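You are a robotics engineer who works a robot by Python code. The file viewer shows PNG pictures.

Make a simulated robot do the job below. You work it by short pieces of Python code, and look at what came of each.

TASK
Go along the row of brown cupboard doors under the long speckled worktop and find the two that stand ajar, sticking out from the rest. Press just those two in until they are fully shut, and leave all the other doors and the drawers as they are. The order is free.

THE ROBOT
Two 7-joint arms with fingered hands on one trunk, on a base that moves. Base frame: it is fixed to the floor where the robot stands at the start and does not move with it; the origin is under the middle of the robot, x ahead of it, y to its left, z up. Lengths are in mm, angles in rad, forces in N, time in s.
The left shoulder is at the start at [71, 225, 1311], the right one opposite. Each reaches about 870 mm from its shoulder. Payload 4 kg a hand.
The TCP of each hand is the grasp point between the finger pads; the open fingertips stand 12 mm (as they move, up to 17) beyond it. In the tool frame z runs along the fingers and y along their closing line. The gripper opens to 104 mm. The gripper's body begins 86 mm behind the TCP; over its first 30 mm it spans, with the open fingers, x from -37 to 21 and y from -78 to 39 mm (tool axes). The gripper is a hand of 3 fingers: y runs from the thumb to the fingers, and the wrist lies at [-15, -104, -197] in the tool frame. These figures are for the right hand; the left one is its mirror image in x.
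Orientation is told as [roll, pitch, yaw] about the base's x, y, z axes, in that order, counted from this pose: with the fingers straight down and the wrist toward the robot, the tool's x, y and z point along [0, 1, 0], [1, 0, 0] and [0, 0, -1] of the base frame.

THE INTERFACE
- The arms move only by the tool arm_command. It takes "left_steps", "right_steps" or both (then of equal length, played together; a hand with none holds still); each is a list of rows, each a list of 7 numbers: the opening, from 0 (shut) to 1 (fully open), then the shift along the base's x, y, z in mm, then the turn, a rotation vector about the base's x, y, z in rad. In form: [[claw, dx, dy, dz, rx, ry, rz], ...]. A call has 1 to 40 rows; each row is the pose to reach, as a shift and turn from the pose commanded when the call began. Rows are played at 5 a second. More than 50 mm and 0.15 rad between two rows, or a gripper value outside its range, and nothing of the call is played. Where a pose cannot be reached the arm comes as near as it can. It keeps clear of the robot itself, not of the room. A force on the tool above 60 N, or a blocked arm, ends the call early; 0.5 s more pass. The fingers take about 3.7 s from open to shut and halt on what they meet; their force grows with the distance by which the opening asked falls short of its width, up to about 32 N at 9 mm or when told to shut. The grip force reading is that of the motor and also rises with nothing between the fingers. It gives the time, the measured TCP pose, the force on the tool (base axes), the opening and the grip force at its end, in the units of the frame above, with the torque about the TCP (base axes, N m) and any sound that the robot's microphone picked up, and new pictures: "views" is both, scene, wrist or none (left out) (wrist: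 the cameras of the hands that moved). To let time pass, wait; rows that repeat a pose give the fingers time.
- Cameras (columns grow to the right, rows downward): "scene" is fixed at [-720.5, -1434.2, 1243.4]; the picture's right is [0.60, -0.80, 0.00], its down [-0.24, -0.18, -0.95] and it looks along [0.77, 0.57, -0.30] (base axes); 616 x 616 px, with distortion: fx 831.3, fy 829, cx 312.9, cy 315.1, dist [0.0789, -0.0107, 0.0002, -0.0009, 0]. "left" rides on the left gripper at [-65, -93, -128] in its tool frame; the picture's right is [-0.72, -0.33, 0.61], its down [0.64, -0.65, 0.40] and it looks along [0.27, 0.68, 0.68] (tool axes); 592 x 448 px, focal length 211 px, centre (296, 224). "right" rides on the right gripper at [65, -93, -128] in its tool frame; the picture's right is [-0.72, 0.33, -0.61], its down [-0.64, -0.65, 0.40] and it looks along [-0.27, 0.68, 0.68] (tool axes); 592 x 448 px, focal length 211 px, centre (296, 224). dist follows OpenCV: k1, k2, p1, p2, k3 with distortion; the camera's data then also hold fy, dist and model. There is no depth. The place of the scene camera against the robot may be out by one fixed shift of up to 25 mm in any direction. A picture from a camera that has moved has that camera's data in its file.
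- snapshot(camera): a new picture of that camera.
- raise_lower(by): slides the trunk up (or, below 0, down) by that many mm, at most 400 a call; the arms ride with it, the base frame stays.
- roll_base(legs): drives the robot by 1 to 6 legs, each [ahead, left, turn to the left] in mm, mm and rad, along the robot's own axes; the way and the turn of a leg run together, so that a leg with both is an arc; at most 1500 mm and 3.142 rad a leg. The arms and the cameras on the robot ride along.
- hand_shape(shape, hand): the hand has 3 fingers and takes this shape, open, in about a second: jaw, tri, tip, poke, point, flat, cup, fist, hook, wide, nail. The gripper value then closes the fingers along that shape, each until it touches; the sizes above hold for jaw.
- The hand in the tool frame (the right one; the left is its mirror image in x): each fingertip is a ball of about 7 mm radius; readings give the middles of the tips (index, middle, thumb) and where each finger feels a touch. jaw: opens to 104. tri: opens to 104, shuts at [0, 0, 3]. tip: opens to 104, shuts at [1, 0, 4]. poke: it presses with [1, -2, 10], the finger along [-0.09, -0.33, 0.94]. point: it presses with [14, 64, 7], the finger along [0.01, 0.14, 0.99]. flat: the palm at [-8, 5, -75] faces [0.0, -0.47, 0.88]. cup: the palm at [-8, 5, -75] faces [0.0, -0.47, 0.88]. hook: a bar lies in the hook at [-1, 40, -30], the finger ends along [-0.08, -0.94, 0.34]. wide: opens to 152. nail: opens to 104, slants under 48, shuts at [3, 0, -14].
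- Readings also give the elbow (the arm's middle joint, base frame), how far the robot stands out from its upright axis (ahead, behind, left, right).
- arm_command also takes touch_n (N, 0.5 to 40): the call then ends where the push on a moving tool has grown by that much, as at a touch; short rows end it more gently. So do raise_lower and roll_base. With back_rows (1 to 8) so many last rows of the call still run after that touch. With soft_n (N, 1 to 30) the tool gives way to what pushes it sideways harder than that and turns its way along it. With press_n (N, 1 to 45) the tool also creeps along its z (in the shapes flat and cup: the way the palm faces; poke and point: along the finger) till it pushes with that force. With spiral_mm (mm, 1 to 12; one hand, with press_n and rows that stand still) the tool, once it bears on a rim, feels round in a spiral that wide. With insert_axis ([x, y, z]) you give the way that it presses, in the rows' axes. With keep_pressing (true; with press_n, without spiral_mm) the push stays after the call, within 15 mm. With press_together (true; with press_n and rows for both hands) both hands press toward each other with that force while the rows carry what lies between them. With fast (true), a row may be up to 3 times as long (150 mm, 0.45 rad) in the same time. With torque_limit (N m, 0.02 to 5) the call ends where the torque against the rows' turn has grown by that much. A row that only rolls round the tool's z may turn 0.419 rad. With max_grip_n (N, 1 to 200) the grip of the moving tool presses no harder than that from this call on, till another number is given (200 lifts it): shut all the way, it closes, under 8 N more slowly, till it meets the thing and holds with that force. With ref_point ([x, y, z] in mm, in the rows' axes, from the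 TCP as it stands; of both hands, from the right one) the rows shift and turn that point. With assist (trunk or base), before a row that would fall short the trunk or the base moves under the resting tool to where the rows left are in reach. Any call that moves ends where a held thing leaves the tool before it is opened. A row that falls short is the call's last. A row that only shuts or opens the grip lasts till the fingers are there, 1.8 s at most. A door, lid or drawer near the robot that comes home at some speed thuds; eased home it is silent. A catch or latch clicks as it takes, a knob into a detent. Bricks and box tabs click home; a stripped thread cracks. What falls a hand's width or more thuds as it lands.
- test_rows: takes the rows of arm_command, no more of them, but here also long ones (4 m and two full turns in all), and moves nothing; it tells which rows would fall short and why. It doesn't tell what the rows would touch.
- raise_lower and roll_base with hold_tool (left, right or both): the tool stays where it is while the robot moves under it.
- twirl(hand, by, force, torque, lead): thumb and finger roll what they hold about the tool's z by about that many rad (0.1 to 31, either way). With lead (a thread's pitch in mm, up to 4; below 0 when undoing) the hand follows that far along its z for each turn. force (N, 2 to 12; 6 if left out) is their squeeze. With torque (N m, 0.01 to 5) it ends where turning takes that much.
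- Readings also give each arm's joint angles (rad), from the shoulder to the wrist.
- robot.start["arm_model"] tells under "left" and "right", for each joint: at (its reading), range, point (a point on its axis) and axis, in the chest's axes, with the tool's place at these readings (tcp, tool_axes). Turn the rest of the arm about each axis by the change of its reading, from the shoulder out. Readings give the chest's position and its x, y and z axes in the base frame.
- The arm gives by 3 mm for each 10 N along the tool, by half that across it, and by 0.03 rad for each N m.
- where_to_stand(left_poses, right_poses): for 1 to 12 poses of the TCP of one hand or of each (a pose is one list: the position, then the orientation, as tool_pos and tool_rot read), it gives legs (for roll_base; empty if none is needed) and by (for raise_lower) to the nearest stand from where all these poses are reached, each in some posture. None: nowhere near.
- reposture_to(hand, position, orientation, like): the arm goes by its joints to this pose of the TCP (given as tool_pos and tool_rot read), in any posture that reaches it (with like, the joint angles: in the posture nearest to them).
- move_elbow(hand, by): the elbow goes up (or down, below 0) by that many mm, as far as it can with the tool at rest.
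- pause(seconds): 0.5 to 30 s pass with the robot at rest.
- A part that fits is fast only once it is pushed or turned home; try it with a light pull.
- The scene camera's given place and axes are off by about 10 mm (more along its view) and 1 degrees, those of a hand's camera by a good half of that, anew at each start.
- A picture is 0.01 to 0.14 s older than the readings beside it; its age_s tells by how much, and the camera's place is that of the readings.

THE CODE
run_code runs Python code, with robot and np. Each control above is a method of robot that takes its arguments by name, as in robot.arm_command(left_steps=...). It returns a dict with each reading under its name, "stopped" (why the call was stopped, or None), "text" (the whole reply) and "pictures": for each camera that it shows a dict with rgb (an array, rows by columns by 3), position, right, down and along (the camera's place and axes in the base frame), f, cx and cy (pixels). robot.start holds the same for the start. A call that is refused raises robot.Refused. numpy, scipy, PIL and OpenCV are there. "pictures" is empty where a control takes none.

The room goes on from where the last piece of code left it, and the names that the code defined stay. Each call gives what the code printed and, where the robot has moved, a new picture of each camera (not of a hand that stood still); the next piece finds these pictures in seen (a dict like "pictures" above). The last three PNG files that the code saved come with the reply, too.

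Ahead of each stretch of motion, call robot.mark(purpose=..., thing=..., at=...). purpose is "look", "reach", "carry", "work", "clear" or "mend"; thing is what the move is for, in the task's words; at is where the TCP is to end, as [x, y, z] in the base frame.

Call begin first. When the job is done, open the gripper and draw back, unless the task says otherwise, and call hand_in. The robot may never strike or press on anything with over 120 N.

Request:
begin()

```text
The code runs in /workdir/runs/start0.
time: 0.0
left_tool_pos: [368.2, -61.6, 843.1]
left_tool_rot: [0.003, 0.002, 0.001]
left_wrist_force: [0.2, -0.7, -0.3]
left_wrist_torque: [-0.01, 0.0, 0.01]
left_finger_gap: 103.5
left_grasp_force: 0.0
left_shape: jaw
left_fingertips: [[-5.7, 58.5, 3.7], [10.3, 58.6, 3.3], [0.3, -59.2, 1.6]]
left_joint angles: [0.051, 0.093, -1.009, 1.878, -0.457, -1.48, 1.002]
left_elbow: [101.3, 229.7, 990.1]
right_tool_pos: [372.2, -487.1, 942.1]
right_tool_rot: [0.003, 0.002, 0.0]
right_wrist_force: [0.1, -0.4, 0.1]
right_wrist_torque: [0.01, -0.01, 0.02]
right_finger_gap: 103.6
right_grasp_force: 0.1
right_shape: jaw
right_fingertips: [[6.3, 57.9, 3.7], [-11.5, 59.8, 4.1], [0.0, -58.9, 2.3]]
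right_joint angles: [-1.025, 1.819, 0.185, 2.014, 0.363, -0.213, 1.363]
right_elbow: [55.2, -538.3, 1383.0]
trunk travel left (down, up): [-726.0, 214.0]
robot x, y, heading: [-1.4, 1.1, 0.002]
stands out: [446.0, 343.0, 299.0, 603.0]
chest position: [1.6, -1.7, 1310.3]
chest axes: [[1.0, 0.0, -0.0011], [0.0, 1.0, 0.0022], [0.0011, -0.0022, 1.0]]
at 0 s; pictures: scene, right, left
```

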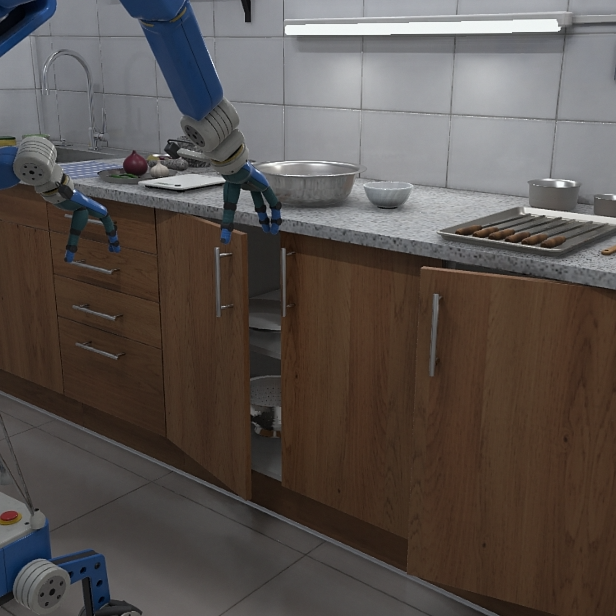

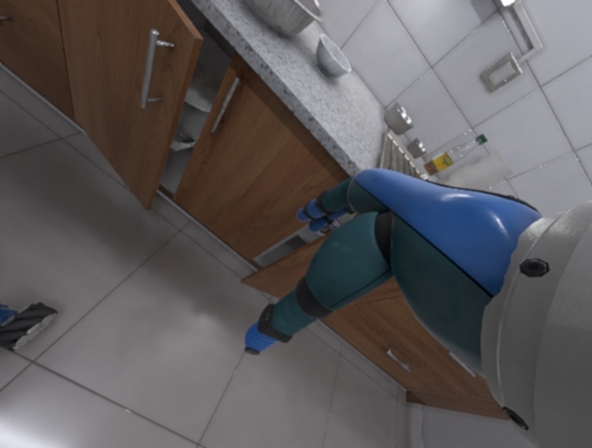

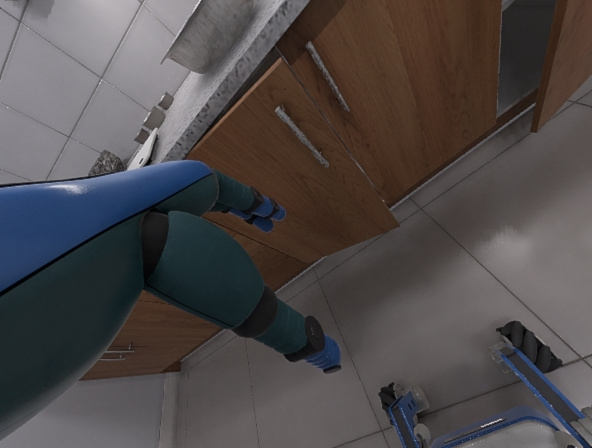

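```python
from PIL import Image
import cv2
S=robot.start
print(S.keys())
for k,p in S['pictures'].items():
    print(k,{a:(b if a!='rgb' else b.shape) for a,b in p.items()})
    im=Image.fromarray(p['rgb']); im.resize((im.width*2,im.height*2),Image.LANCZOS).save(f'{k}0.png')
print(S['arm_model'])
```

```text
dict_keys(['stopped', 'text', 'time', 'left_tool_pos', 'left_tool_rot', 'left_wrist_force', 'left_wrist_torque', 'left_finger_gap', 'left_grasp_force', 'left_shape', 'left_fingertips', 'left_joint angles', 'left_elbow', 'right_tool_pos', 'right_tool_rot', 'right_wrist_force', 'right_wrist_torque', 'right_finger_gap', 'right_grasp_force', 'right_shape', 'right_fingertips', 'right_joint angles', 'right_elbow', 'trunk travel left (down, up)', 'robot x, y, heading', 'stands out', 'chest position', 'chest axes', 'pictures', 'arm_model'])
scene {'position': array([ -720.5, -1434.2,  1243.4]), 'right': array([ 0.5986, -0.801 ,  0.    ]), 'down': array([-0.2377, -0.1776, -0.955 ]), 'along': array([ 0.765 ,  0.5716, -0.2967]), 'f': 831.3, 'cx': 312.9, 'cy': 315.1, 'fy': 829.0, 'dist': array([ 0.0789, -0.0107,  0.0002, -0.0009,  0.    ]), 'model': 'radial', 'age_s': 0.034, 'rgb': (616, 616, 3)}
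right {'position': array([ 278. , -422.9, 1070.2]), 'right': array([ 0.3275, -0.7196,  0.6122]), 'down': array([-0.6532, -0.6406, -0.4036]), 'along': array([ 0.6827, -0.2677, -0.6799]), 'f': 210.9, 'cx': 296.0, 'cy': 224.0, 'age_s': 0.04, 'rgb': (448, 592, 3)}
left {'position': array([ 276.9, -127.3,  971.5]), 'right': array([-0.3285, -0.7182, -0.6134]), 'down': array([-0.6521,  0.6422, -0.4027]), 'along': array([ 0.6832,  0.2677, -0.6794]), 'f': 210.9, 'cx': 296.0, 'cy': 224.0, 'age_s': 0.033, 'rgb': (448, 592, 3)}
{'left': {'at': [0.05096, 0.09303, -1.00915, 1.8785, -0.45693, -1.47969, 1.00182], 'range': [[-1.15192, 2.96706], [-0.40143, 2.56563], [-2.56563, 2.56563], [0.03491, 2.51327], [-2.86234, 2.86234], [-2.00713, 2.00713], [-3.00197, 3.00197]], 'point': [[68.5, 157.8, 0.6], [69.5, 227.8, 0.5], [74.4, 236.5, -95.0], [101.5, 231.2, -319.3], [157.2, 140.3, -322.3], [262.4, -42.1, -267.2], [295.5, -42.2, -311.1]], 'axis': [[0.0003, -0.956, -0.2935], [0.9986, -0.0149, 0.0498], [-0.0509, -0.0904, 0.9946], [-0.8507, -0.5177, -0.0906], [-0.4831, 0.8382, -0.2531], [-0.6721, -0.5403, -0.5063], [-0.6027, 0.002, 0.7979]], 'slides': [False, False, False, False, False, False, False], 'tcp': [367.0, -57.7, -464.3], 'tool_axes': [[-0.0002, 1.0, -0.0027], [1.0, 0.0002, 0.0012], [0.0012, -0.0027, -1.0]]}, 'right': {'at': [-1.02416, 1.81916, 0.1857, 2.01481, 0.36338, -0.21293, 1.36363], 'range': [[-1.15192, 2.96706], [-0.40143, 2.56563], [-2.56563, 2.56563], [0.03491, 2.51327], [-2.86234, 2.86234], [-2.00713, 2.00713], [-3.00197, 3.00197]], 'point': [[68.5, -152.2, 1.3], [50.8, -219.2, 10.9], [46.5, -311.5, 37.0], [56.7, -533.8, 76.6], [127.9, -541.8, -2.4], [263.6, -497.2, -166.6], [296.7, -497.3, -210.5]], 'axis': [[-0.0003, -0.9547, 0.2976], [-0.5208, 0.2542, 0.8149], [-0.0445, -0.9614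, 0.2715], [0.7417, 0.1503, 0.6537], [0.6234, 0.2049, -0.7545], [0.7812, -0.2033, 0.5903], [0.6025, -0.002, -0.7981]], 'slides': [False, False, False, False, False, False, False], 'tcp': [368.2, -482.6, -363.8], 'tool_axes': [[-0.0008, 1.0, -0.0031], [1.0, 0.0008, 0.0009], [0.0009, -0.0031, -1.0]]}}
at 0 s; pictures: scene0.png, right0.png, left0.png
```

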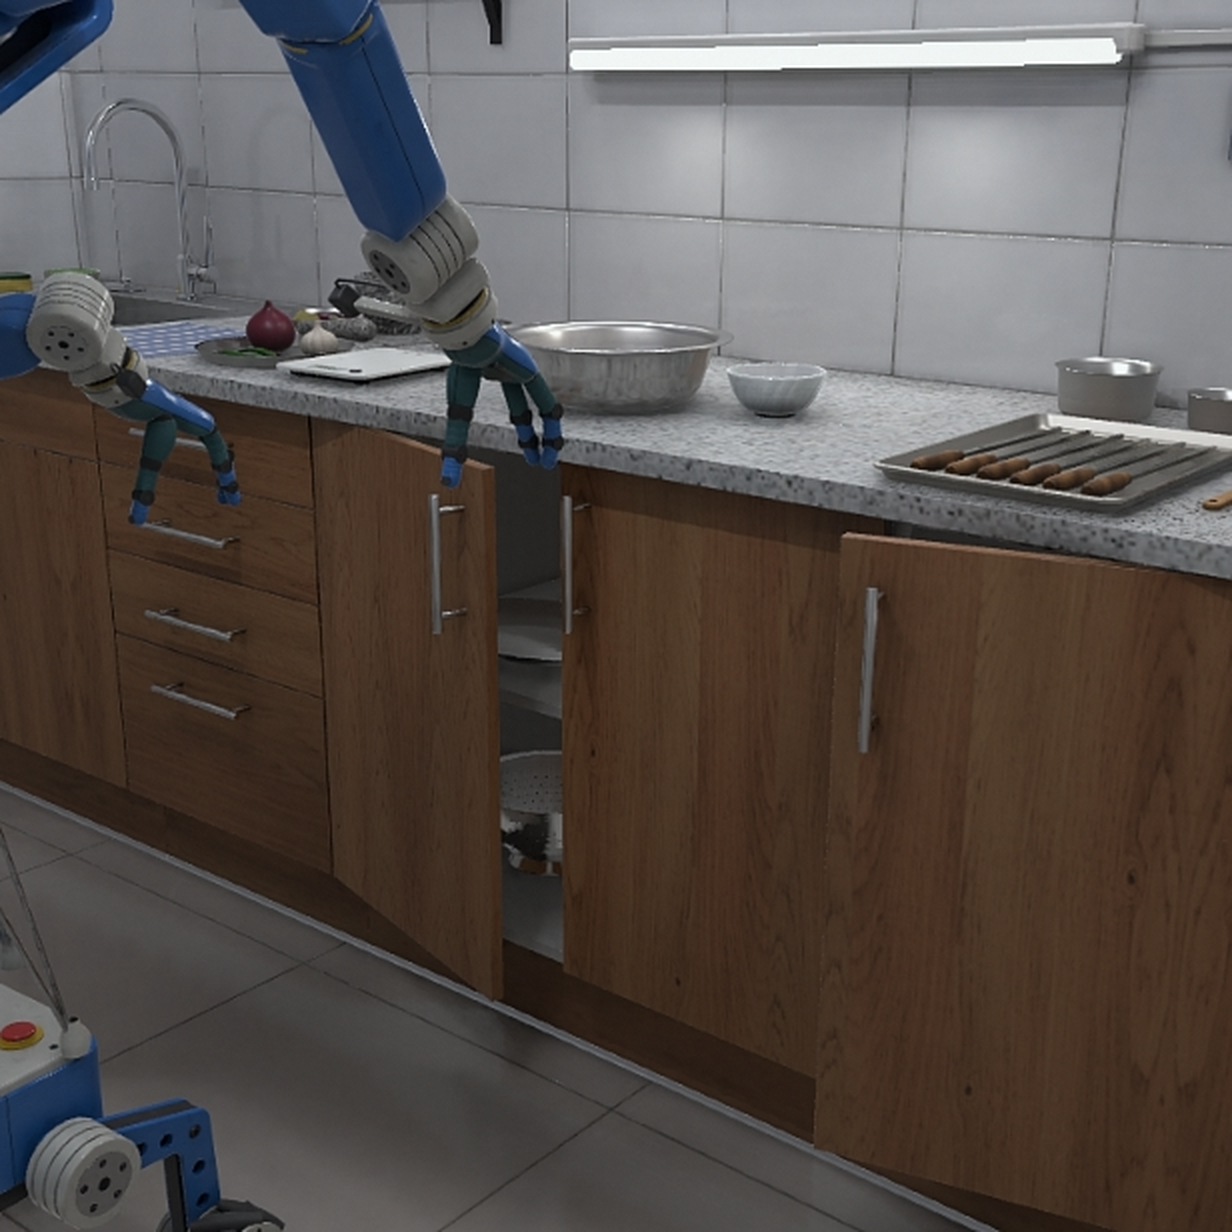

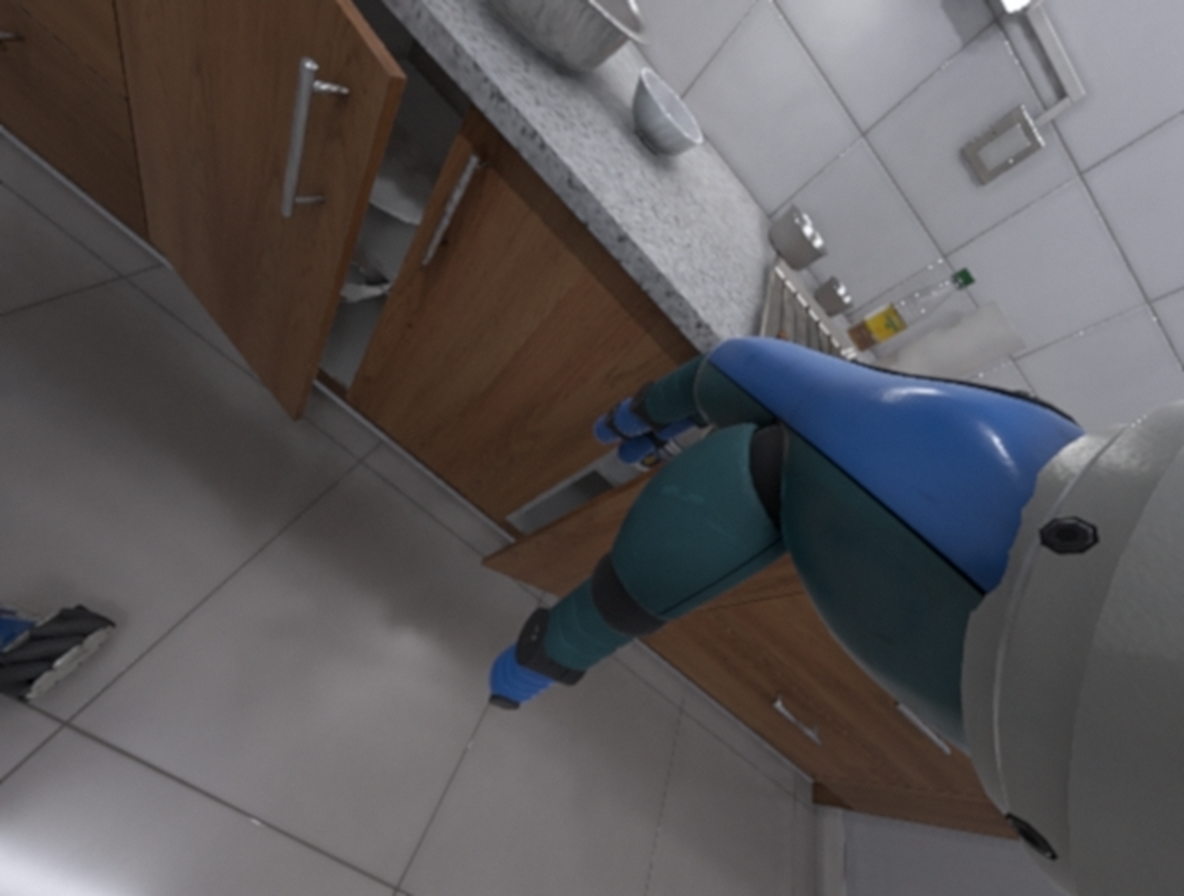

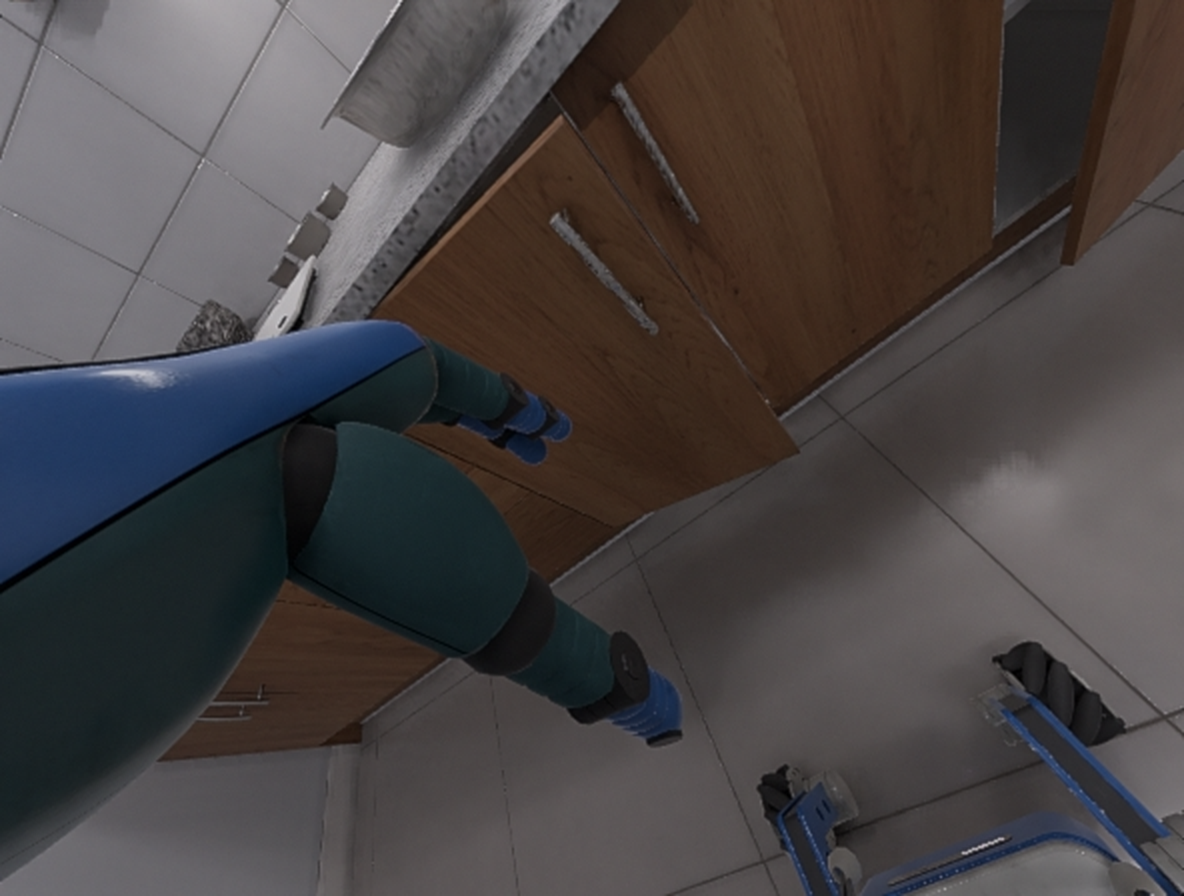

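```python
def ray(p,u,v):
    if 'dist' in p:
        K=np.array([[p['f'],0,p['cx']],[0,p.get('fy',p['f']),p['cy']],[0,0,1]])
        x,y=cv2.undistortPoints(np.array([[[u,v]]],float),K,np.array(p['dist']))[0,0]
    else:
        x=(u-p['cx'])/p['f']; y=(v-p['cy'])/p['f']
    d=x*np.array(p['right'])+y*np.array(p['down'])+np.array(p['along'])
    return np.array(p['position'],float),d/np.linalg.norm(d)
def proj(p,X):
    d=np.array(X,float)-p['position']; c=np.array([d@p['right'],d@p['down'],d@p['along']])
    if 'dist' in p:
        K=np.array([[p['f'],0,p['cx']],[0,p.get('fy',p['f']),p['cy']],[0,0,1]])
        return cv2.projectPoints(c[None],np.zeros(3),np.zeros(3),K,np.array(p['dist']))[0][0,0]
    return np.array([p['cx']+p['f']*c[0]/c[2],p['cy']+p['f']*c[1]/c[2]])
def tri(rs):
    A=np.zeros((3,3));b=np.zeros(3)
    for o,d in rs:
        M=np.eye(3)-np.outer(d,d);A+=M;b+=M@o
    X=np.linalg.solve(A,b)
    return X.round(1),[round(float(np.linalg.norm(np.cross(X-o,d))),1) for o,d in rs]
P=S['pictures']
def T(**k): return tri([ray(P[c],(u-.5)/2,(v-.5)/2) for c,(u,v) in k.items()])
print('A top free',T(scene=(489,468),right=(393,77),left=(562,116)))
print('A bot free',T(scene=(495,1000),right=(294,419),left=(799,453)))
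print('A bot hinge',T(scene=(332,873),right=(150,243),left=(625,528)))
print('A handle top',T(scene=(434,495),right=(309,63),left=(556,220)))
print('A handle bot',T(scene=(437,633),right=(287,215),left=(655,332)))
print('M handle top',T(scene=(567,497),right=(475,158),left=(617,87)))
print('M handle bot',T(scene=(568,632),right=(424,264),left=(697,222)))
print('M bot left',T(scene=(565,970),right=(346,398),left=(778,415)))
print('M bot right',T(right=(505,517),left=(992,250)))
print('B bot free',T(scene=(815,1146),right=(483,563),left=(1074,264)))
def crop(p,box,s,name):
    im=Image.fromarray(p['rgb']).crop(box); im=im.resize((im.width*s,im.height*s),Image.BICUBIC)
    a=np.array(im).astype(float); a=255*(a/255)**0.7
    Image.fromarray(a.astype(np.uint8)).save(name)
crop(P['right'],(220,190,540,448),4,'a.png')
crop(P['left'],(60,200,420,448),4,'b.png')
```

```text
A top free (array([ 678.3, -192.1,  858.2]), [1.7, 9.6, 9.2])
A bot free (array([ 686.1, -186. ,  176.6]), [8.4, 1.4, 7.2])
A bot hinge (array([777.6, 193. , 208.4]), [13.2, 5.4, 8.1])
A handle top (array([ 650.4, -136.7,  823. ]), [2.8, 8.1, 5.9])
A handle bot (array([ 651.2, -136.8,  659.4]), [5.3, 7.1, 7.5])
M handle top (array([ 743.9, -254.4,  822.2]), [0.7, 7.5, 8.1])
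M handle bot (array([ 744.6, -255. ,  660.2]), [2.6, 5.4, 7.7])
M bot left (array([ 787.1, -213.3,  179.5]), [4.0, 4.5, 0.5])
M bot right (array([ 776.8, -645.1,  198.4]), [8.3, 8.3])
B bot free (array([ 664.1, -664.7,  179.6]), [12.0, 8.6, 8.9])
at 0 s; pictures: a.png, b.png
```

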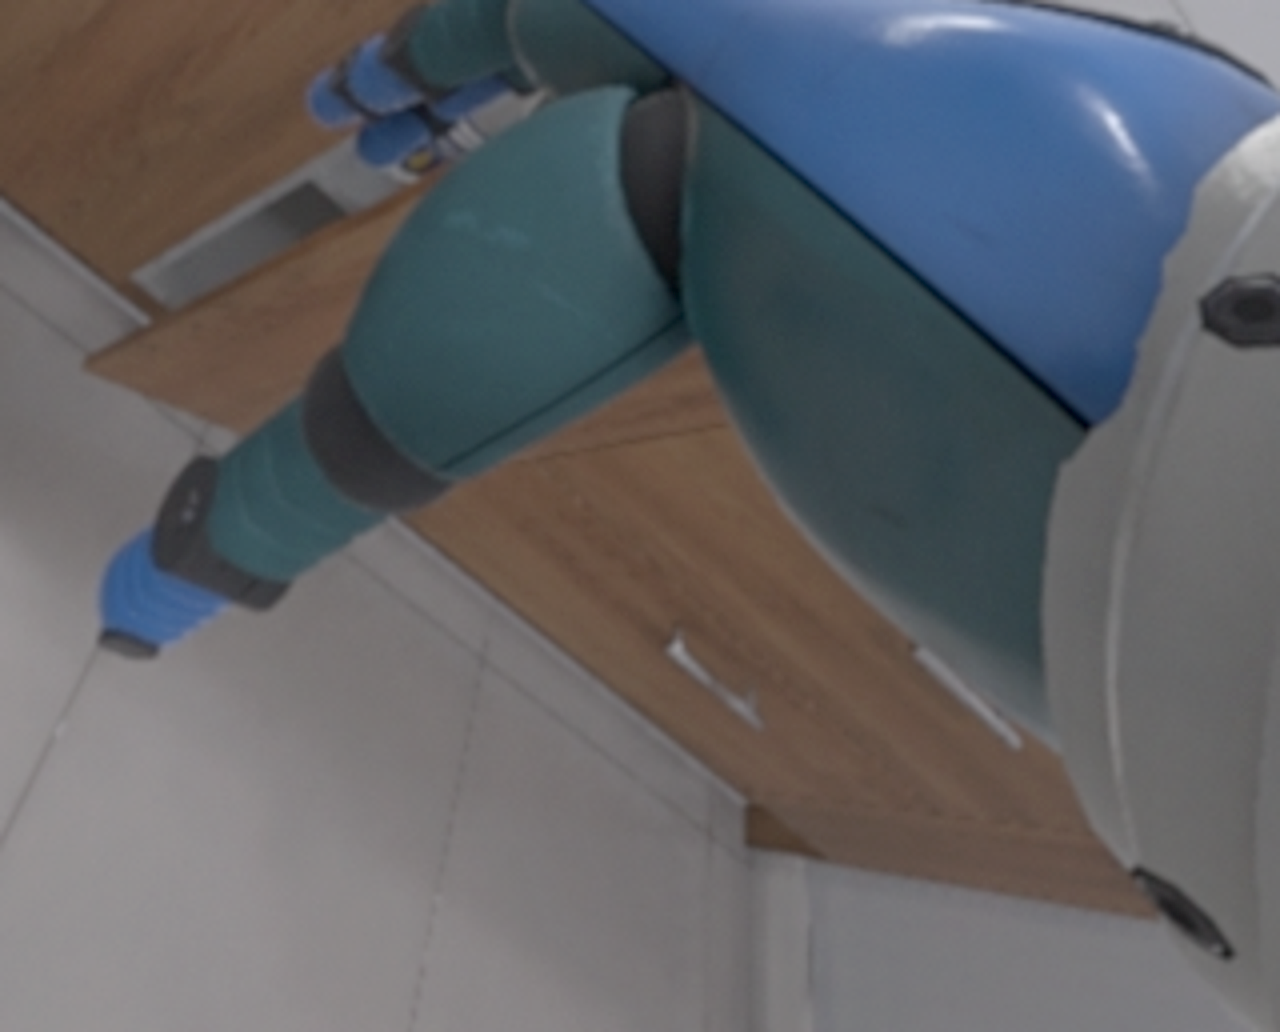

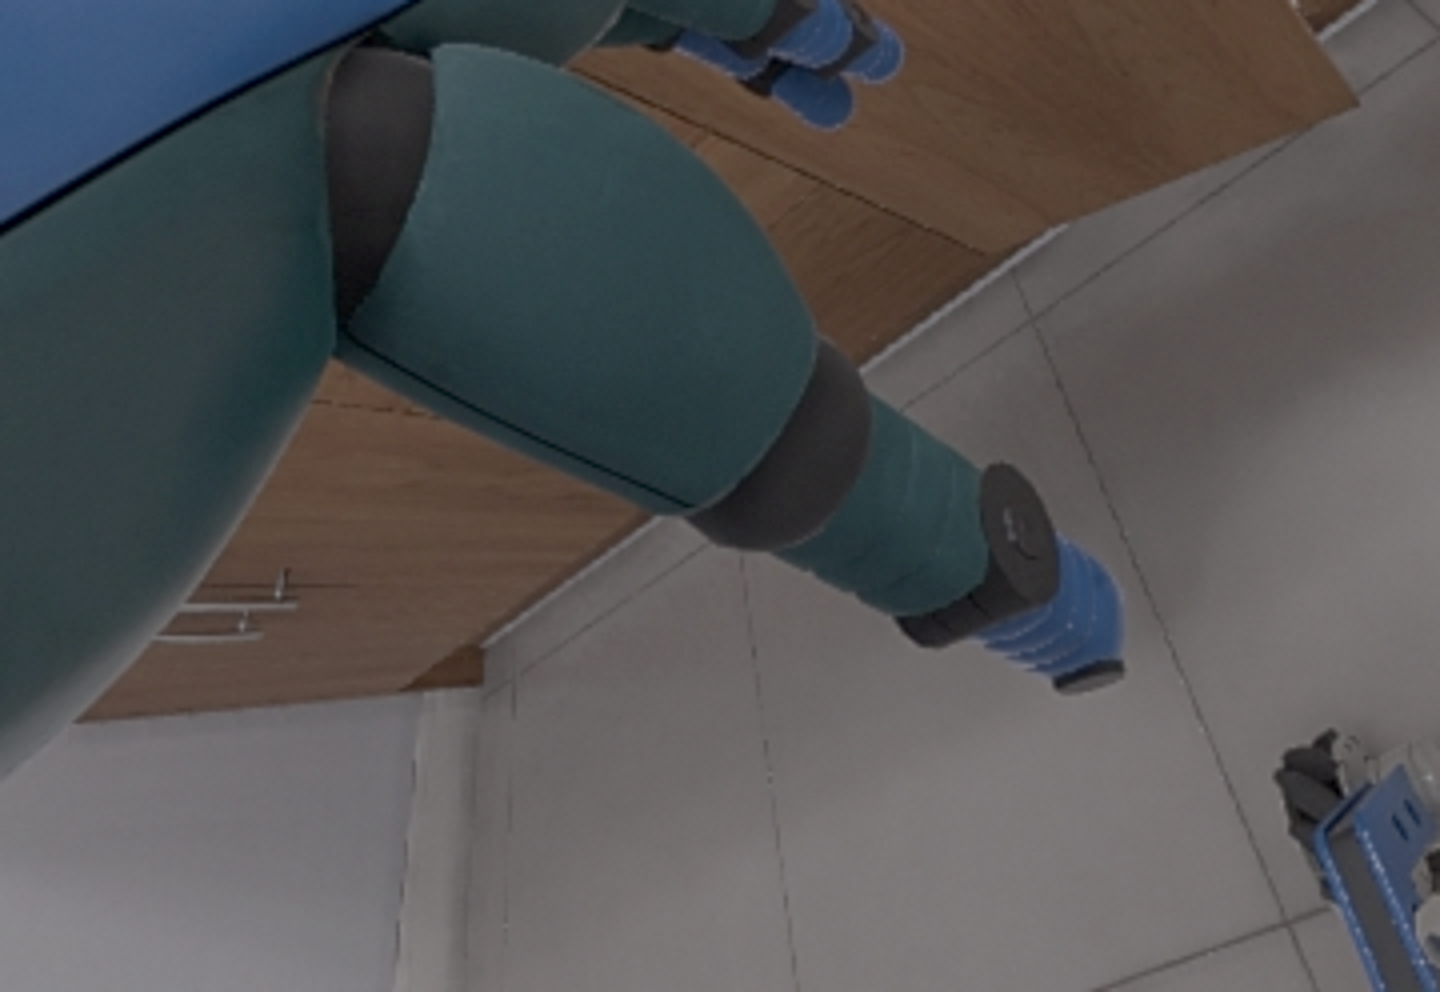

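```python
def onpl(p,u,v,ax,val):
    o,d=ray(p,u,v); return (o+d*(val-o[ax])/d[ax]).round(1)
sc=P['scene']
print('A top free',onpl(sc,244.3,233.8,2,858), 'A hinge', onpl(sc,155,209,0,780),onpl(sc,166,436,0,780))
print('B top free',onpl(sc,421.3,268.3,2,858),'B bot',onpl(sc,407.3,572.8,2,178))
print('B top along',onpl(sc,570,285,2,858),'B bot along',onpl(sc,575,612,2,178))
print('B handle',onpl(sc,435.8,294.8,2,822),onpl(sc,431.8,375.3,2,660))
print('B hinge',onpl(P['right'],350,305.5,0,780),onpl(P['right'],400,296,0,780))
print('M right top',onpl(sc,442,262,0,780))
print('worktop edge',[onpl(sc,u,v,2,868) for u,v in [(155,207),(281,230),(442,259),(610,288)]])
from scipy.spatial.transform import Rotation as R
for th in (0.7,0.87):
  for z in (760,790):
    L=[[640,-55,z,0,-th,0],[790,-55,z,0,-th,0]]
    Rr=[[630,-810,z,0,-th,0],[790,-810,z,0,-th,0]]
    r=robot.where_to_stand(left_poses=L,right_poses=Rr); print(th,z,r['text'])
```

```text
A top free [ 681.3 -191.7  858. ] A hinge [780.  206.1 858.5] [780.  213.9 198.6]
B top free [ 638.5 -676.8  858. ] B bot [ 647.9 -665.4  178. ]
B top along [ 686.7 -946.4  858. ] B bot along [ 738.5 -996.   178. ]
B handle [ 604.1 -728.6  822. ] [ 608.  -725.8  660. ]
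B hinge [  780.  -1105.9   407.1] [  780.  -1102.7   653.4]
M right top [ 780.  -645.7  838.4]
worktop edge [array([763.4, 187.5, 868. ]), array([ 727.1, -262.2,  868. ]), array([ 692.3, -691.4,  868. ]), array([  670.6, -1019.5,   868. ])]
0.7 760 legs: [[225.0, -300.0, 0.0]]
by: -200.0
0.7 790 legs: [[225.0, -300.0, 0.0]]
by: -200.0
0.87 760 legs: [[300.0, -300.0, 0.0]]
by: -200.0
0.87 790 legs: [[225.0, -300.0, 0.0]]
by: -200.0
at 0 s; pictures: scene
```

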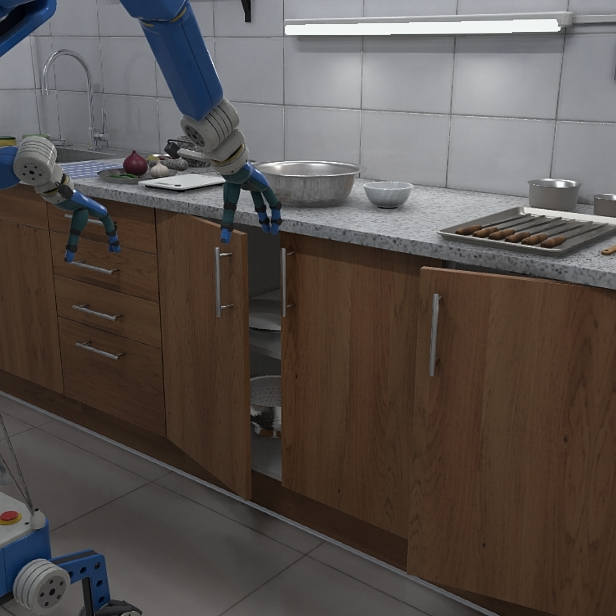

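```python
from PIL import ImageDraw
def tiles(p,pts,name,h=14,s=10,cols=5):
    rows=(len(pts)+cols-1)//cols; W=2*h*s
    out=Image.new('RGB',(cols*W,rows*W))
    a=(255*(p['rgb']/255.)**0.7).astype(np.uint8)
    for i,(n,(u,v)) in enumerate(pts.items()):
        u0,v0=int(round(u))-h,int(round(v))-h
        t=Image.fromarray(a).crop((u0,v0,u0+2*h,v0+2*h)).resize((W,W),Image.BICUBIC)
        d=ImageDraw.Draw(t); x,y=(u-u0+.5)*s,(v-v0+.5)*s
        d.ellipse((x-3,y-3,x+3,y+3),outline=(0,255,0)); d.text((3,3),f'{n} {u:.1f},{v:.1f}',fill=(255,255,0)); d.rectangle((0,0,W-1,W-1),outline=(0,0,0))
        out.paste(t,((i%cols)*W,(i//cols)*W))
    out.save(name)
h=lambda u,v:((u-.5)/2,(v-.5)/2)
obs={'scene':dict(Atf=h(489,468),Abf=h(495,1000),Abh=h(332,873),Ath=h(310,418),Aht=h(434,495),Ahb=h(437,633),Mht=h(567,497),Mhb=h(568,632),Mbl=h(565,970),Bbf=h(815,1146),Btf=h(843,537),Bht=h(872,590),Bhb=h(864,751),Rth=h(450,480),Lth=h(138,517)),
'right':dict(Atf=h(393,77),Abf=h(294,419),Abh=h(150,243),Aht=h(309,63),Ahb=h(287,215),Mht=h(475,158),Mhb=h(424,264),Mbl=h(346,398),Mbr=h(505,517),Bbf=h(483,563)),
'left':dict(Atf=h(562,116),Abf=h(799,453),Abh=h(615,528),Aht=h(556,220),Ahb=h(655,332),Mht=h(617,87),Mhb=h(697,222),Mbr=h(992,250),Bbf=h(1074,264))}
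for c in obs: tiles(P[c],obs[c],c+'_t.png')
```

```text
at 0 s; pictures: scene_t.png, right_t.png, left_t.png
```

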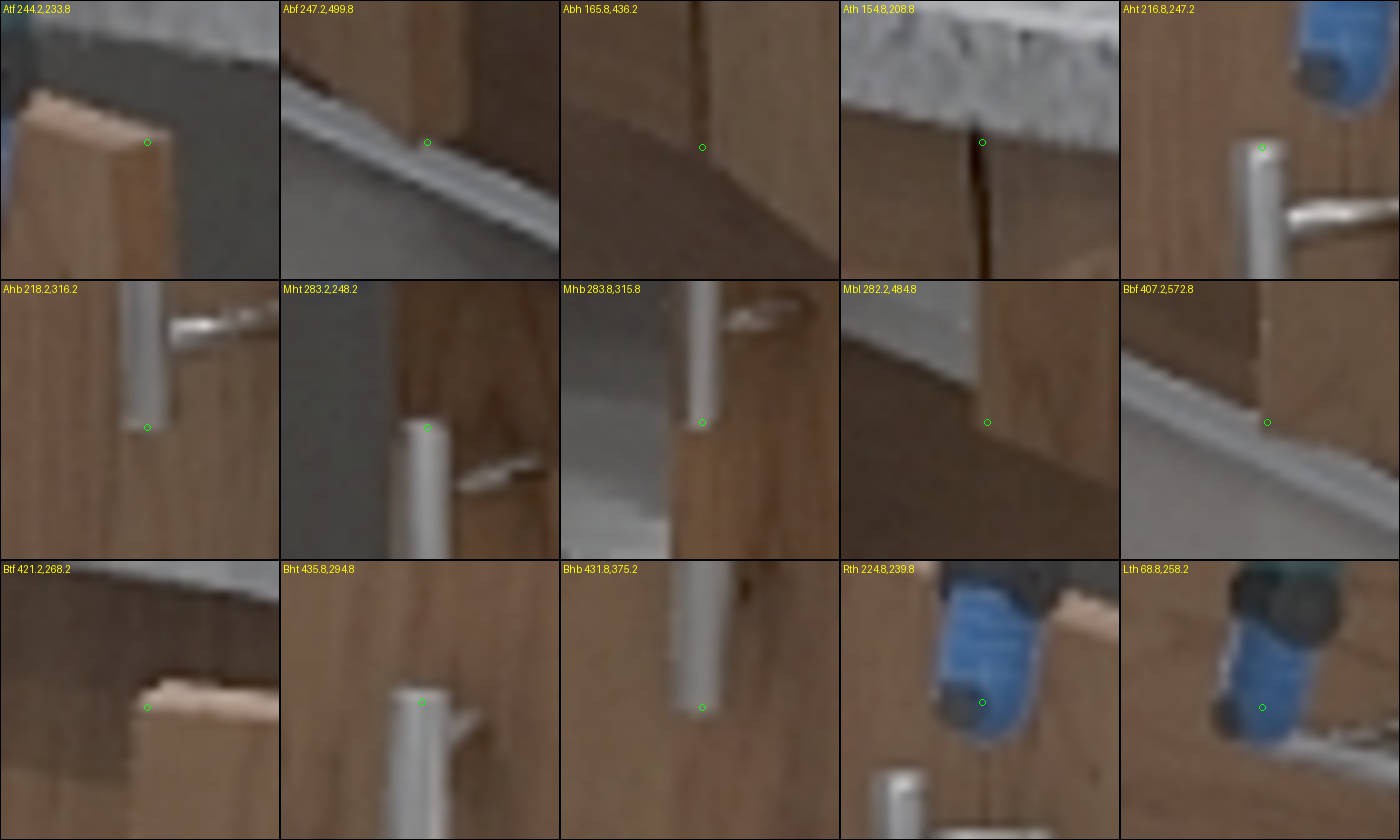

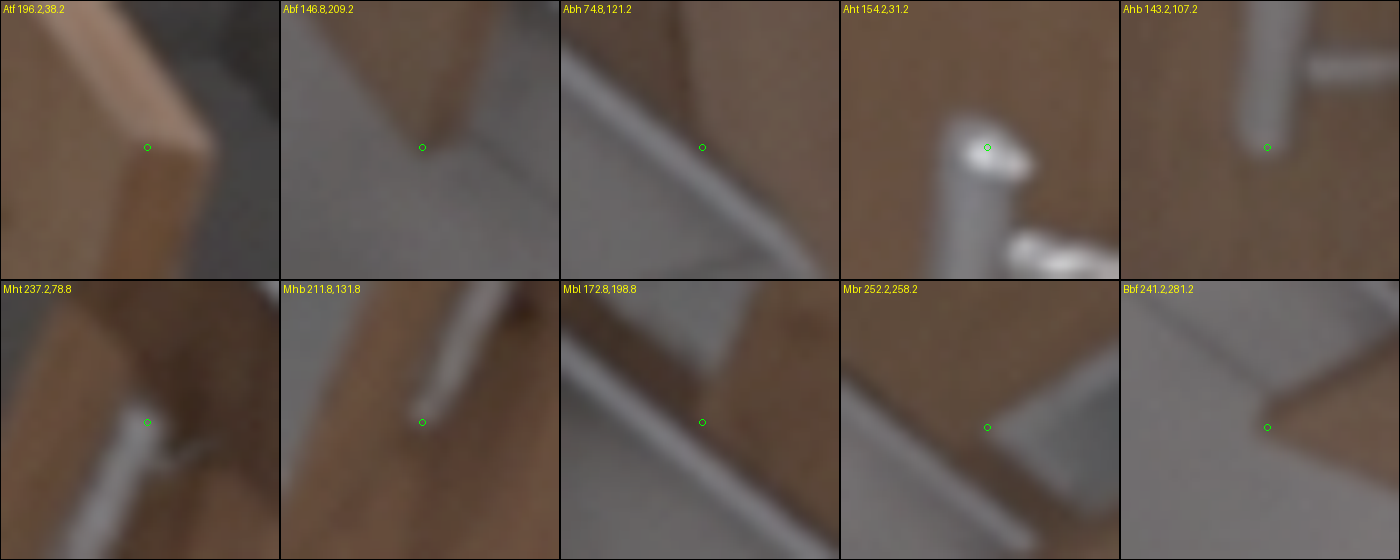

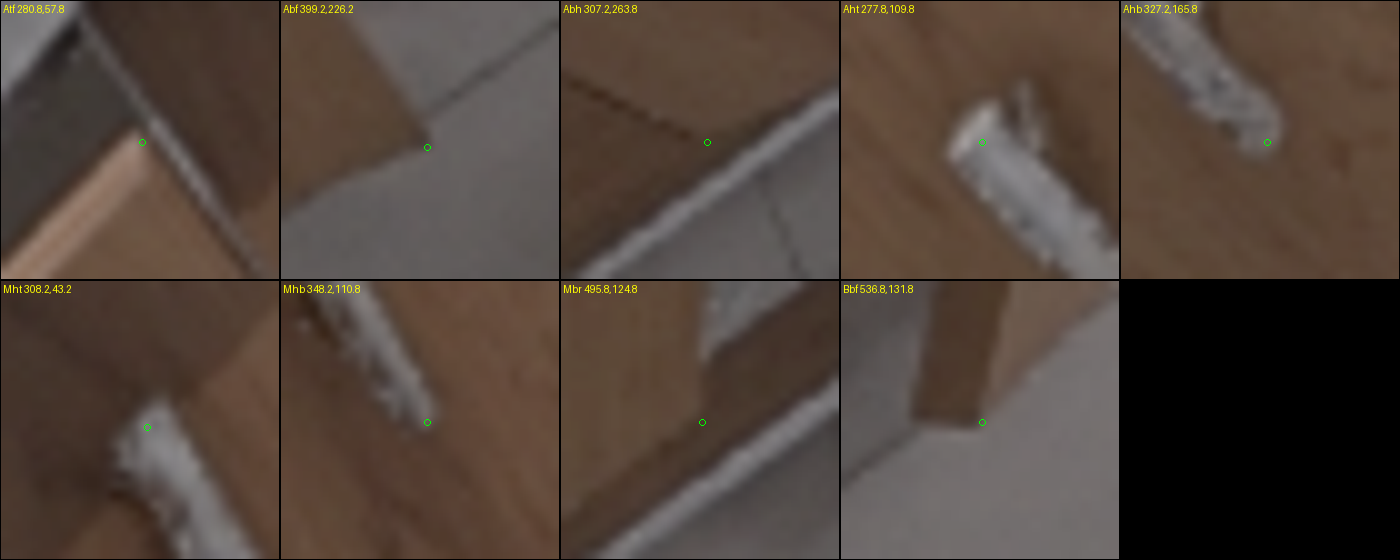

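```python
from scipy.optimize import least_squares
obs['scene'].update(Atf=(240.6,234.4),Abf=(245.6,500.4),Abh=(166,437.3),Bbf=(406.9,573.8),Btf=(420.2,268.1),Mbl=(281.6,485.3))
obs['scene'].pop('Ath')
obs['right'].update(Atf=(195.2,37.5),Abf=(146.2,209.4),Abh=(73.7,119),Bbf=(239.8,281.8),Mbl=(172.3,198))
obs['right'].pop('Mbr')
obs['left'].update(Atf=(282.6,59.8),Abf=(399.8,226),Aht=(277.2,109.1),Ahb=(326.4,164.8),Mht=(307.7,43.8),Mhb=(347.3,110),Bbf=(536.3,132.5))
def tool_R(rot): return R.from_euler('xyz',rot).as_matrix()@np.array([[0,1,0],[1,0,0],[0,0,-1.]]).T
def model(m):
    x0,y0,psi,w,wB,zb,zt,aA,aB,ho,hd,h1,h2=m
    Rz=R.from_rotvec([0,0,psi]).as_matrix(); W=lambda x,y,z:Rz@np.array([x,y,z])+[x0,y0,0]
    A=lambda r,o,z:W(-r*np.sin(aA)-o*np.cos(aA),-r*np.cos(aA)+o*np.sin(aA),z)
    yb=-2*w-wB-6
    B=lambda r,o,z:W(-r*np.sin(aB)-o*np.cos(aB),yb+r*np.cos(aB)-o*np.sin(aB),z)
    return dict(Atf=A(w,0,zt),Abf=A(w,0,zb),Abh=A(0,0,zb),Aht=A(w-hd,ho,h1),Ahb=A(w-hd,ho,h2),Mht=W(-ho,-w-3-hd,h1),Mhb=W(-ho,-w-3-hd,h2),Mbl=W(0,-w-3,zb),Mbr=W(0,-2*w-3,zb),
      Bbf=B(wB,0,zb),Btf=B(wB,0,zt),Bht=B(wB-hd,ho,h1),Bhb=B(wB-hd,ho,h2),Bbh=B(0,0,zb),Bth=B(0,0,zt),
      Rth=np.array(S['right_tool_pos'])+tool_R(S['right_tool_rot'])@S['right_fingertips'][2],Lth=np.array(S['left_tool_pos'])+tool_R(S['left_tool_rot'])@S['left_fingertips'][2])
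def adj(p,e):
    q=dict(p);Q=R.from_rotvec(e[3:]).as_matrix();q['position']=p['position']+e[:3]
    for k in('right','down','along'):q[k]=Q@p[k]
    return q
def ld(p,X,Y,uv):
    a,b=proj(p,X),proj(p,Y);d=(b-a)/np.linalg.norm(b-a);e=np.array(uv)-a;return d[0]*e[1]-d[1]*e[0]
def res(v):
    M=model(v[:13]);r=[];C={}
    for i,c in enumerate(obs):
        e=v[13+6*i:19+6*i];C[c]=q=adj(P[c],e)
        for n,uv in obs[c].items(): r+=list((proj(q,M[n])-uv)/0.8)
        r+=list(e[:3]/(15 if c=='scene' else 5))+list(e[3:]/(0.015 if c=='scene' else 0.009))
    r+=[ld(C['right'],M['Bbh'],M['Bth'],uv) for uv in[(349.6,305.1),(399.6,295.8)]]
    r+=[ld(C['scene'],M['Bbh'],M['Bbf'],(575,612))/2]
    return np.array(r)
f=least_squares(res,np.r_[780,210,0,420,450,178,858,.24,.27,35,40,822,660,np.zeros(18)],x_scale='jac')
np.set_printoptions(suppress=True,precision=3,linewidth=150)
print(f.cost,f.x[:13],np.sqrt(np.diag(np.linalg.inv(f.jac.T@f.jac)))[:13],f.x[13:].reshape(3,6),sep='\n')
M=model(f.x[:13])
for k in M:print(k,M[k].round(0))
```

```text
20.844959291500896
[826.226 244.205  -0.038 448.104 445.846 152.065 845.037   0.261   0.269  39.523  45.34  808.342 641.065]
[6.738 5.799 0.006 3.222 9.827 6.65  2.143 0.003 0.005 1.34  0.757 2.316 3.29 ]
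[[ -0.872  -9.117   5.446  -0.008   0.002  -0.002]
 [ -0.324  -2.028   7.073   0.003   0.002  -0.004]
 [ -0.678   0.549 -12.125   0.006   0.004   0.011]]
Atf [ 694. -184.  845.]
Abf [ 694. -184.  152.]
Abh [826. 244. 152.]
Aht [ 670. -129.  808.]
Ahb [ 670. -129.  641.]
Mht [ 768. -250.  808.]
Mhb [ 768. -250.  641.]
Mbl [ 809. -207.  152.]
Mbr [ 792. -654.  152.]
Bbf [ 673. -669.  152.]
Btf [ 673. -669.  845.]
Bht [ 645. -722.  808.]
Bhb [ 645. -722.  641.]
Bbh [  775. -1103.   152.]
Bth [  775. -1103.   845.]
Rth [ 313. -487.  940.]
Lth [309. -61. 842.]
at 0 s; pictures: none, as the robot has not moved
```

```python
def ease(n):
    t=np.arange(1,n+1)/n; return t*t*(3-2*t)
def rows_to(d,rv,n,claw=1.0): return [[claw,*(np.array(d,float)*s),*(np.array(rv,float)*s)] for s in ease(n)]
for bx,by,tz in [(130,-420,-150),(100,-420,-150)]:
  for th in (0.8,):
    off=np.array([bx,by,tz])
    dl=np.array([690,-45,740])-off-S['left_tool_pos']; dr=np.array([660,-805,760])-off-S['right_tool_pos']
    L=rows_to(dl,[0,-th,0],16); Rr=rows_to(dr,[0,-th,0],16)
    L+=[[1,*(dl+[k*28,0,0]),0,-th,0] for k in range(1,6)]; Rr+=[[1,*(dr+[k*28,0,0]),0,-th,0] for k in range(1,6)]
    print(bx,by,tz,th,dl,dr); print(robot.test_rows(left_steps=L,right_steps=Rr)['text'])
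```

```text
130 -420 -150 0.8 [191.8 436.6  46.9] [157.8 102.1 -32.1]
every row is in reach
left fingertips at the last pose, as now bent (base frame): [[742.0, 370.0, 931.0], [744.0, 387.0, 931.0], [660.0, 376.0, 848.0]]
right fingertips at the last pose, as now bent (base frame): [[710.0, -378.0, 952.0], [711.0, -395.0, 952.0], [627.0, -384.0, 869.0]]
100 -420 -150 0.8 [221.8 436.6  46.9] [187.8 102.1 -32.1]
every row is in reach
left fingertips at the last pose, as now bent (base frame): [[772.0, 370.0, 931.0], [774.0, 387.0, 931.0], [690.0, 376.0, 848.0]]
right fingertips at the last pose, as now bent (base frame): [[740.0, -378.0, 952.0], [741.0, -395.0, 952.0], [657.0, -384.0, 869.0]]
at 0 s; pictures: scene
```

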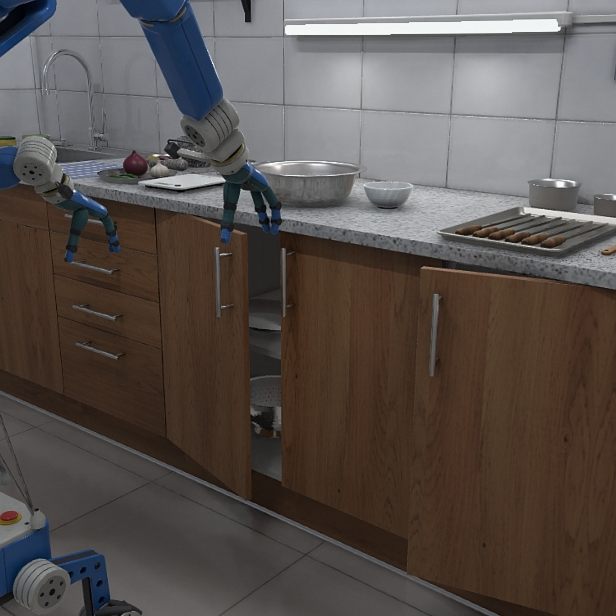

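```python
for bx,by,tz,z in [(130,-380,0,790),(110,-380,-120,770),(100,-380,-150,760)]:
    th=0.8
    off=np.array([bx,by,tz])
    dl=np.array([690,-45,z])-off-S['left_tool_pos']; dr=np.array([660,-805,z])-off-S['right_tool_pos']
    L=rows_to(dl,[0,-th,0],16); Rr=rows_to(dr,[0,-th,0],16)
    L+=[[1,*(dl+[k*30,0,0]),0,-th,0] for k in range(1,6)]; Rr+=[[1,*(dr+[k*30,0,0]),0,-th,0] for k in range(1,6)]
    print(bx,by,tz,th,dl,dr); print(robot.test_rows(left_steps=L,right_steps=Rr)['text'])
```

```text
130 -380 0 0.8 [191.8 396.6 -53.1] [ 157.8   62.1 -152.1]
every row is in reach
left fingertips at the last pose, as now bent (base frame): [[752.0, 330.0, 831.0], [754.0, 347.0, 831.0], [670.0, 336.0, 748.0]]
right fingertips at the last pose, as now bent (base frame): [[720.0, -418.0, 832.0], [721.0, -435.0, 832.0], [637.0, -424.0, 749.0]]
110 -380 -120 0.8 [211.8 396.6  46.9] [177.8  62.1 -52.1]
every row is in reach
left fingertips at the last pose, as now bent (base frame): [[772.0, 330.0, 931.0], [774.0, 347.0, 931.0], [690.0, 336.0, 848.0]]
right fingertips at the last pose, as now bent (base frame): [[740.0, -418.0, 932.0], [741.0, -435.0, 932.0], [657.0, -424.0, 849.0]]
100 -380 -150 0.8 [221.8 396.6  66.9] [187.8  62.1 -32.1]
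every row is in reach
left fingertips at the last pose, as now bent (base frame): [[782.0, 330.0, 951.0], [784.0, 347.0, 951.0], [700.0, 336.0, 868.0]]
right fingertips at the last pose, as now bent (base frame): [[750.0, -418.0, 952.0], [751.0, -435.0, 952.0], [667.0, -424.0, 869.0]]
at 0 s; pictures: scene
```

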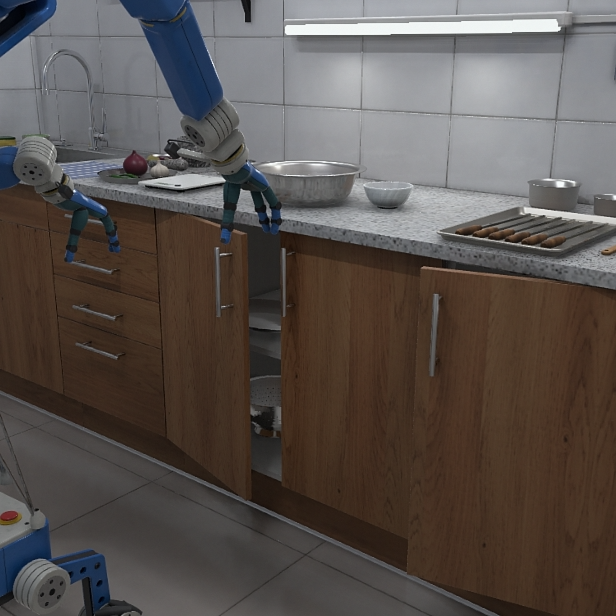

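```python
for bx,by,tz,z in [(130,-380,0,735),(150,-380,0,735),(150,-380,0,705)]:
    th=0.8
    off=np.array([bx,by,tz])
    dl=np.array([690,-45,z])-off-S['left_tool_pos']; dr=np.array([660,-805,z])-off-S['right_tool_pos']
    L=rows_to(dl,[0,-th,0],16); Rr=rows_to(dr,[0,-th,0],16)
    L+=[[1,*(dl+[k*30,0,0]),0,-th,0] for k in range(1,6)]; Rr+=[[1,*(dr+[k*30,0,0]),0,-th,0] for k in range(1,6)]
    print(bx,by,tz,th,dl,dr); print(robot.test_rows(left_steps=L,right_steps=Rr)['text'])
```

```text
130 -380 0 0.8 [ 191.8  396.6 -108.1] [ 157.8   62.1 -207.1]
left hand would fall short: row 19, 20, 21 (row 19: joint 7 at its end (1 is at the shoulder); short by 15.0 mm and 0.0 rad; the last pose is in reach with the trunk moved by -150.0 mm; with assist the robot looks for a place from which the rows are in reach)
right hand would fall short: row 20, 21 (row 20: the arm is stretched; short by 27.0 mm and 0.0 rad; the last pose is in reach with the trunk moved by -150.0 mm; with assist the robot looks for a place from which the rows are in reach)
left fingertips at the last pose, as now bent (base frame): [[752.0, 330.0, 776.0], [754.0, 347.0, 776.0], [670.0, 336.0, 693.0]]
right fingertips at the last pose, as now bent (base frame): [[720.0, -418.0, 777.0], [721.0, -435.0, 777.0], [637.0, -424.0, 694.0]]
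150 -380 0 0.8 [ 171.8  396.6 -108.1] [ 137.8   62.1 -207.1]
left hand would fall short: row 20, 21 (row 20: joint 7 at its end (1 is at the shoulder); short by 24.0 mm and 0.0 rad; the last pose is in reach with the trunk moved by -100.0 mm; with assist the robot looks for a place from which the rows are in reach)
right hand would fall short: row 20, 21 (row 20: the arm is stretched; short by 9.0 mm and 0.0 rad; the last pose is in reach with the trunk moved by -100.0 mm; with assist the robot looks for a place from which the rows are in reach)
left fingertips at the last pose, as now bent (base frame): [[732.0, 330.0, 776.0], [734.0, 347.0, 776.0], [650.0, 336.0, 693.0]]
right fingertips at the last pose, as now bent (base frame): [[700.0, -418.0, 777.0], [701.0, -435.0, 777.0], [617.0, -424.0, 694.0]]
150 -380 0 0.8 [ 171.8  396.6 -138.1] [ 137.8   62.1 -237.1]
left hand would fall short: row 18, 19, 20, 21 (row 18: joint 7 at its end (1 is at the shoulder); short by 14.0 mm and 0.0 rad; the last pose is in reach with the trunk moved by -150.0 mm; with assist the robot looks for a place from which the rows are in reach)
right hand would fall short: row 19, 20, 21 (row 19: the arm is stretched; short by 31.0 mm and 0.0 rad; the last pose is in reach with the trunk moved by -150.0 mm; with assist the robot looks for a place from which the rows are in reach)
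left fingertips at the last pose, as now bent (base frame): [[732.0, 330.0, 746.0], [734.0, 347.0, 746.0], [650.0, 336.0, 663.0]]
right fingertips at the last pose, as now bent (base frame): [[700.0, -418.0, 747.0], [701.0, -435.0, 747.0], [617.0, -424.0, 664.0]]
at 0 s; pictures: scene
```

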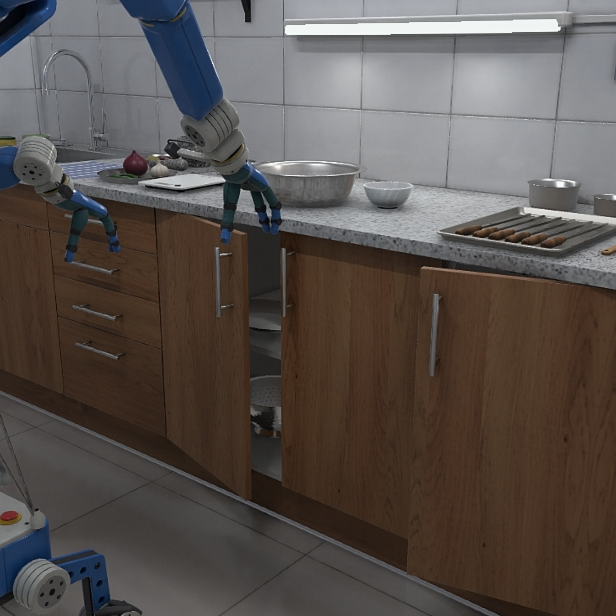

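```python
robot.mark(purpose="reach",thing="the two cupboard doors that stand ajar",at=[478,-442,673])
r=robot.roll_base(legs=[[110,-380,0]]); print(r['text'])
if not r['stopped']:
    r=robot.raise_lower(by=-170); print(r['text'])
```

```text
time: 3.1
left_tool_pos: [480.4, -445.0, 843.1]
left_tool_rot: [0.005, 0.002, -0.001]
left_wrist_force: [0.8, -0.3, -1.4]
left_wrist_torque: [-0.02, -0.01, 0.01]
left_finger_gap: 103.5
left_grasp_force: 0.0
left_shape: jaw
left_fingertips: [[-5.7, 58.5, 3.7], [10.3, 58.6, 3.3], [0.3, -59.2, 1.6]]
left_joint angles: [0.052, 0.091, -1.009, 1.878, -0.457, -1.482, 1.002]
left_elbow: [213.9, -152.0, 991.4]
right_tool_pos: [479.1, -869.8, 941.5]
right_tool_rot: [0.005, 0.002, -0.001]
right_wrist_force: [0.5, -0.5, 1.1]
right_wrist_torque: [-0.02, -0.01, -0.02]
right_finger_gap: 103.6
right_grasp_force: 0.1
right_shape: jaw
right_fingertips: [[6.3, 57.9, 3.7], [-11.5, 59.8, 4.1], [0.0, -58.9, 2.3]]
right_joint angles: [-1.03, 1.82, 0.19, 2.012, 0.367, -0.209, 1.361]
right_elbow: [167.3, -918.5, 1385.6]
trunk travel left (down, up): [-726.0, 214.0]
robot x, y, heading: [109.7, -386.0, -0.006]
stands out: [446.0, 341.0, 303.0, 604.0]
chest position: [112.0, -385.3, 1309.9]
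chest axes: [[1.0, -0.0029, -0.0013], [0.0029, 1.0, 0.0032], [0.0013, -0.0032, 1.0]]
time: 5.8
left_tool_pos: [479.9, -443.0, 674.5]
left_tool_rot: [0.001, 0.002, -0.003]
left_wrist_force: [0.1, -0.6, -0.5]
left_wrist_torque: [0.01, 0.01, -0.04]
left_finger_gap: 103.5
left_grasp_force: 0.1
left_shape: jaw
left_fingertips: [[-5.7, 58.5, 3.7], [10.3, 58.6, 3.3], [0.3, -59.2, 1.6]]
left_joint angles: [0.052, 0.091, -1.007, 1.88, -0.456, -1.484, 0.998]
left_elbow: [214.0, -152.3, 823.0]
right_tool_pos: [479.4, -868.3, 772.6]
right_tool_rot: [0.003, 0.002, -0.001]
right_wrist_force: [-0.9, 0.6, 0.0]
right_wrist_torque: [-0.04, 0.01, -0.01]
right_finger_gap: 103.5
right_grasp_force: 0.1
right_shape: jaw
right_fingertips: [[6.3, 57.9, 3.7], [-11.5, 59.8, 4.1], [0.0, -58.9, 2.3]]
right_joint angles: [-1.045, 1.82, 0.206, 2.012, 0.375, -0.209, 1.354]
right_elbow: [170.1, -917.9, 1215.2]
trunk travel left (down, up): [-556.0, 384.0]
robot x, y, heading: [109.7, -385.7, -0.006]
stands out: [446.0, 341.0, 303.0, 602.0]
chest position: [113.4, -383.8, 1140.0]
chest axes: [[1.0, -0.0029, -0.0011], [0.0029, 1.0, 0.0021], [0.0011, -0.0021, 1.0]]
at 6 s; pictures: scene, right, left
```

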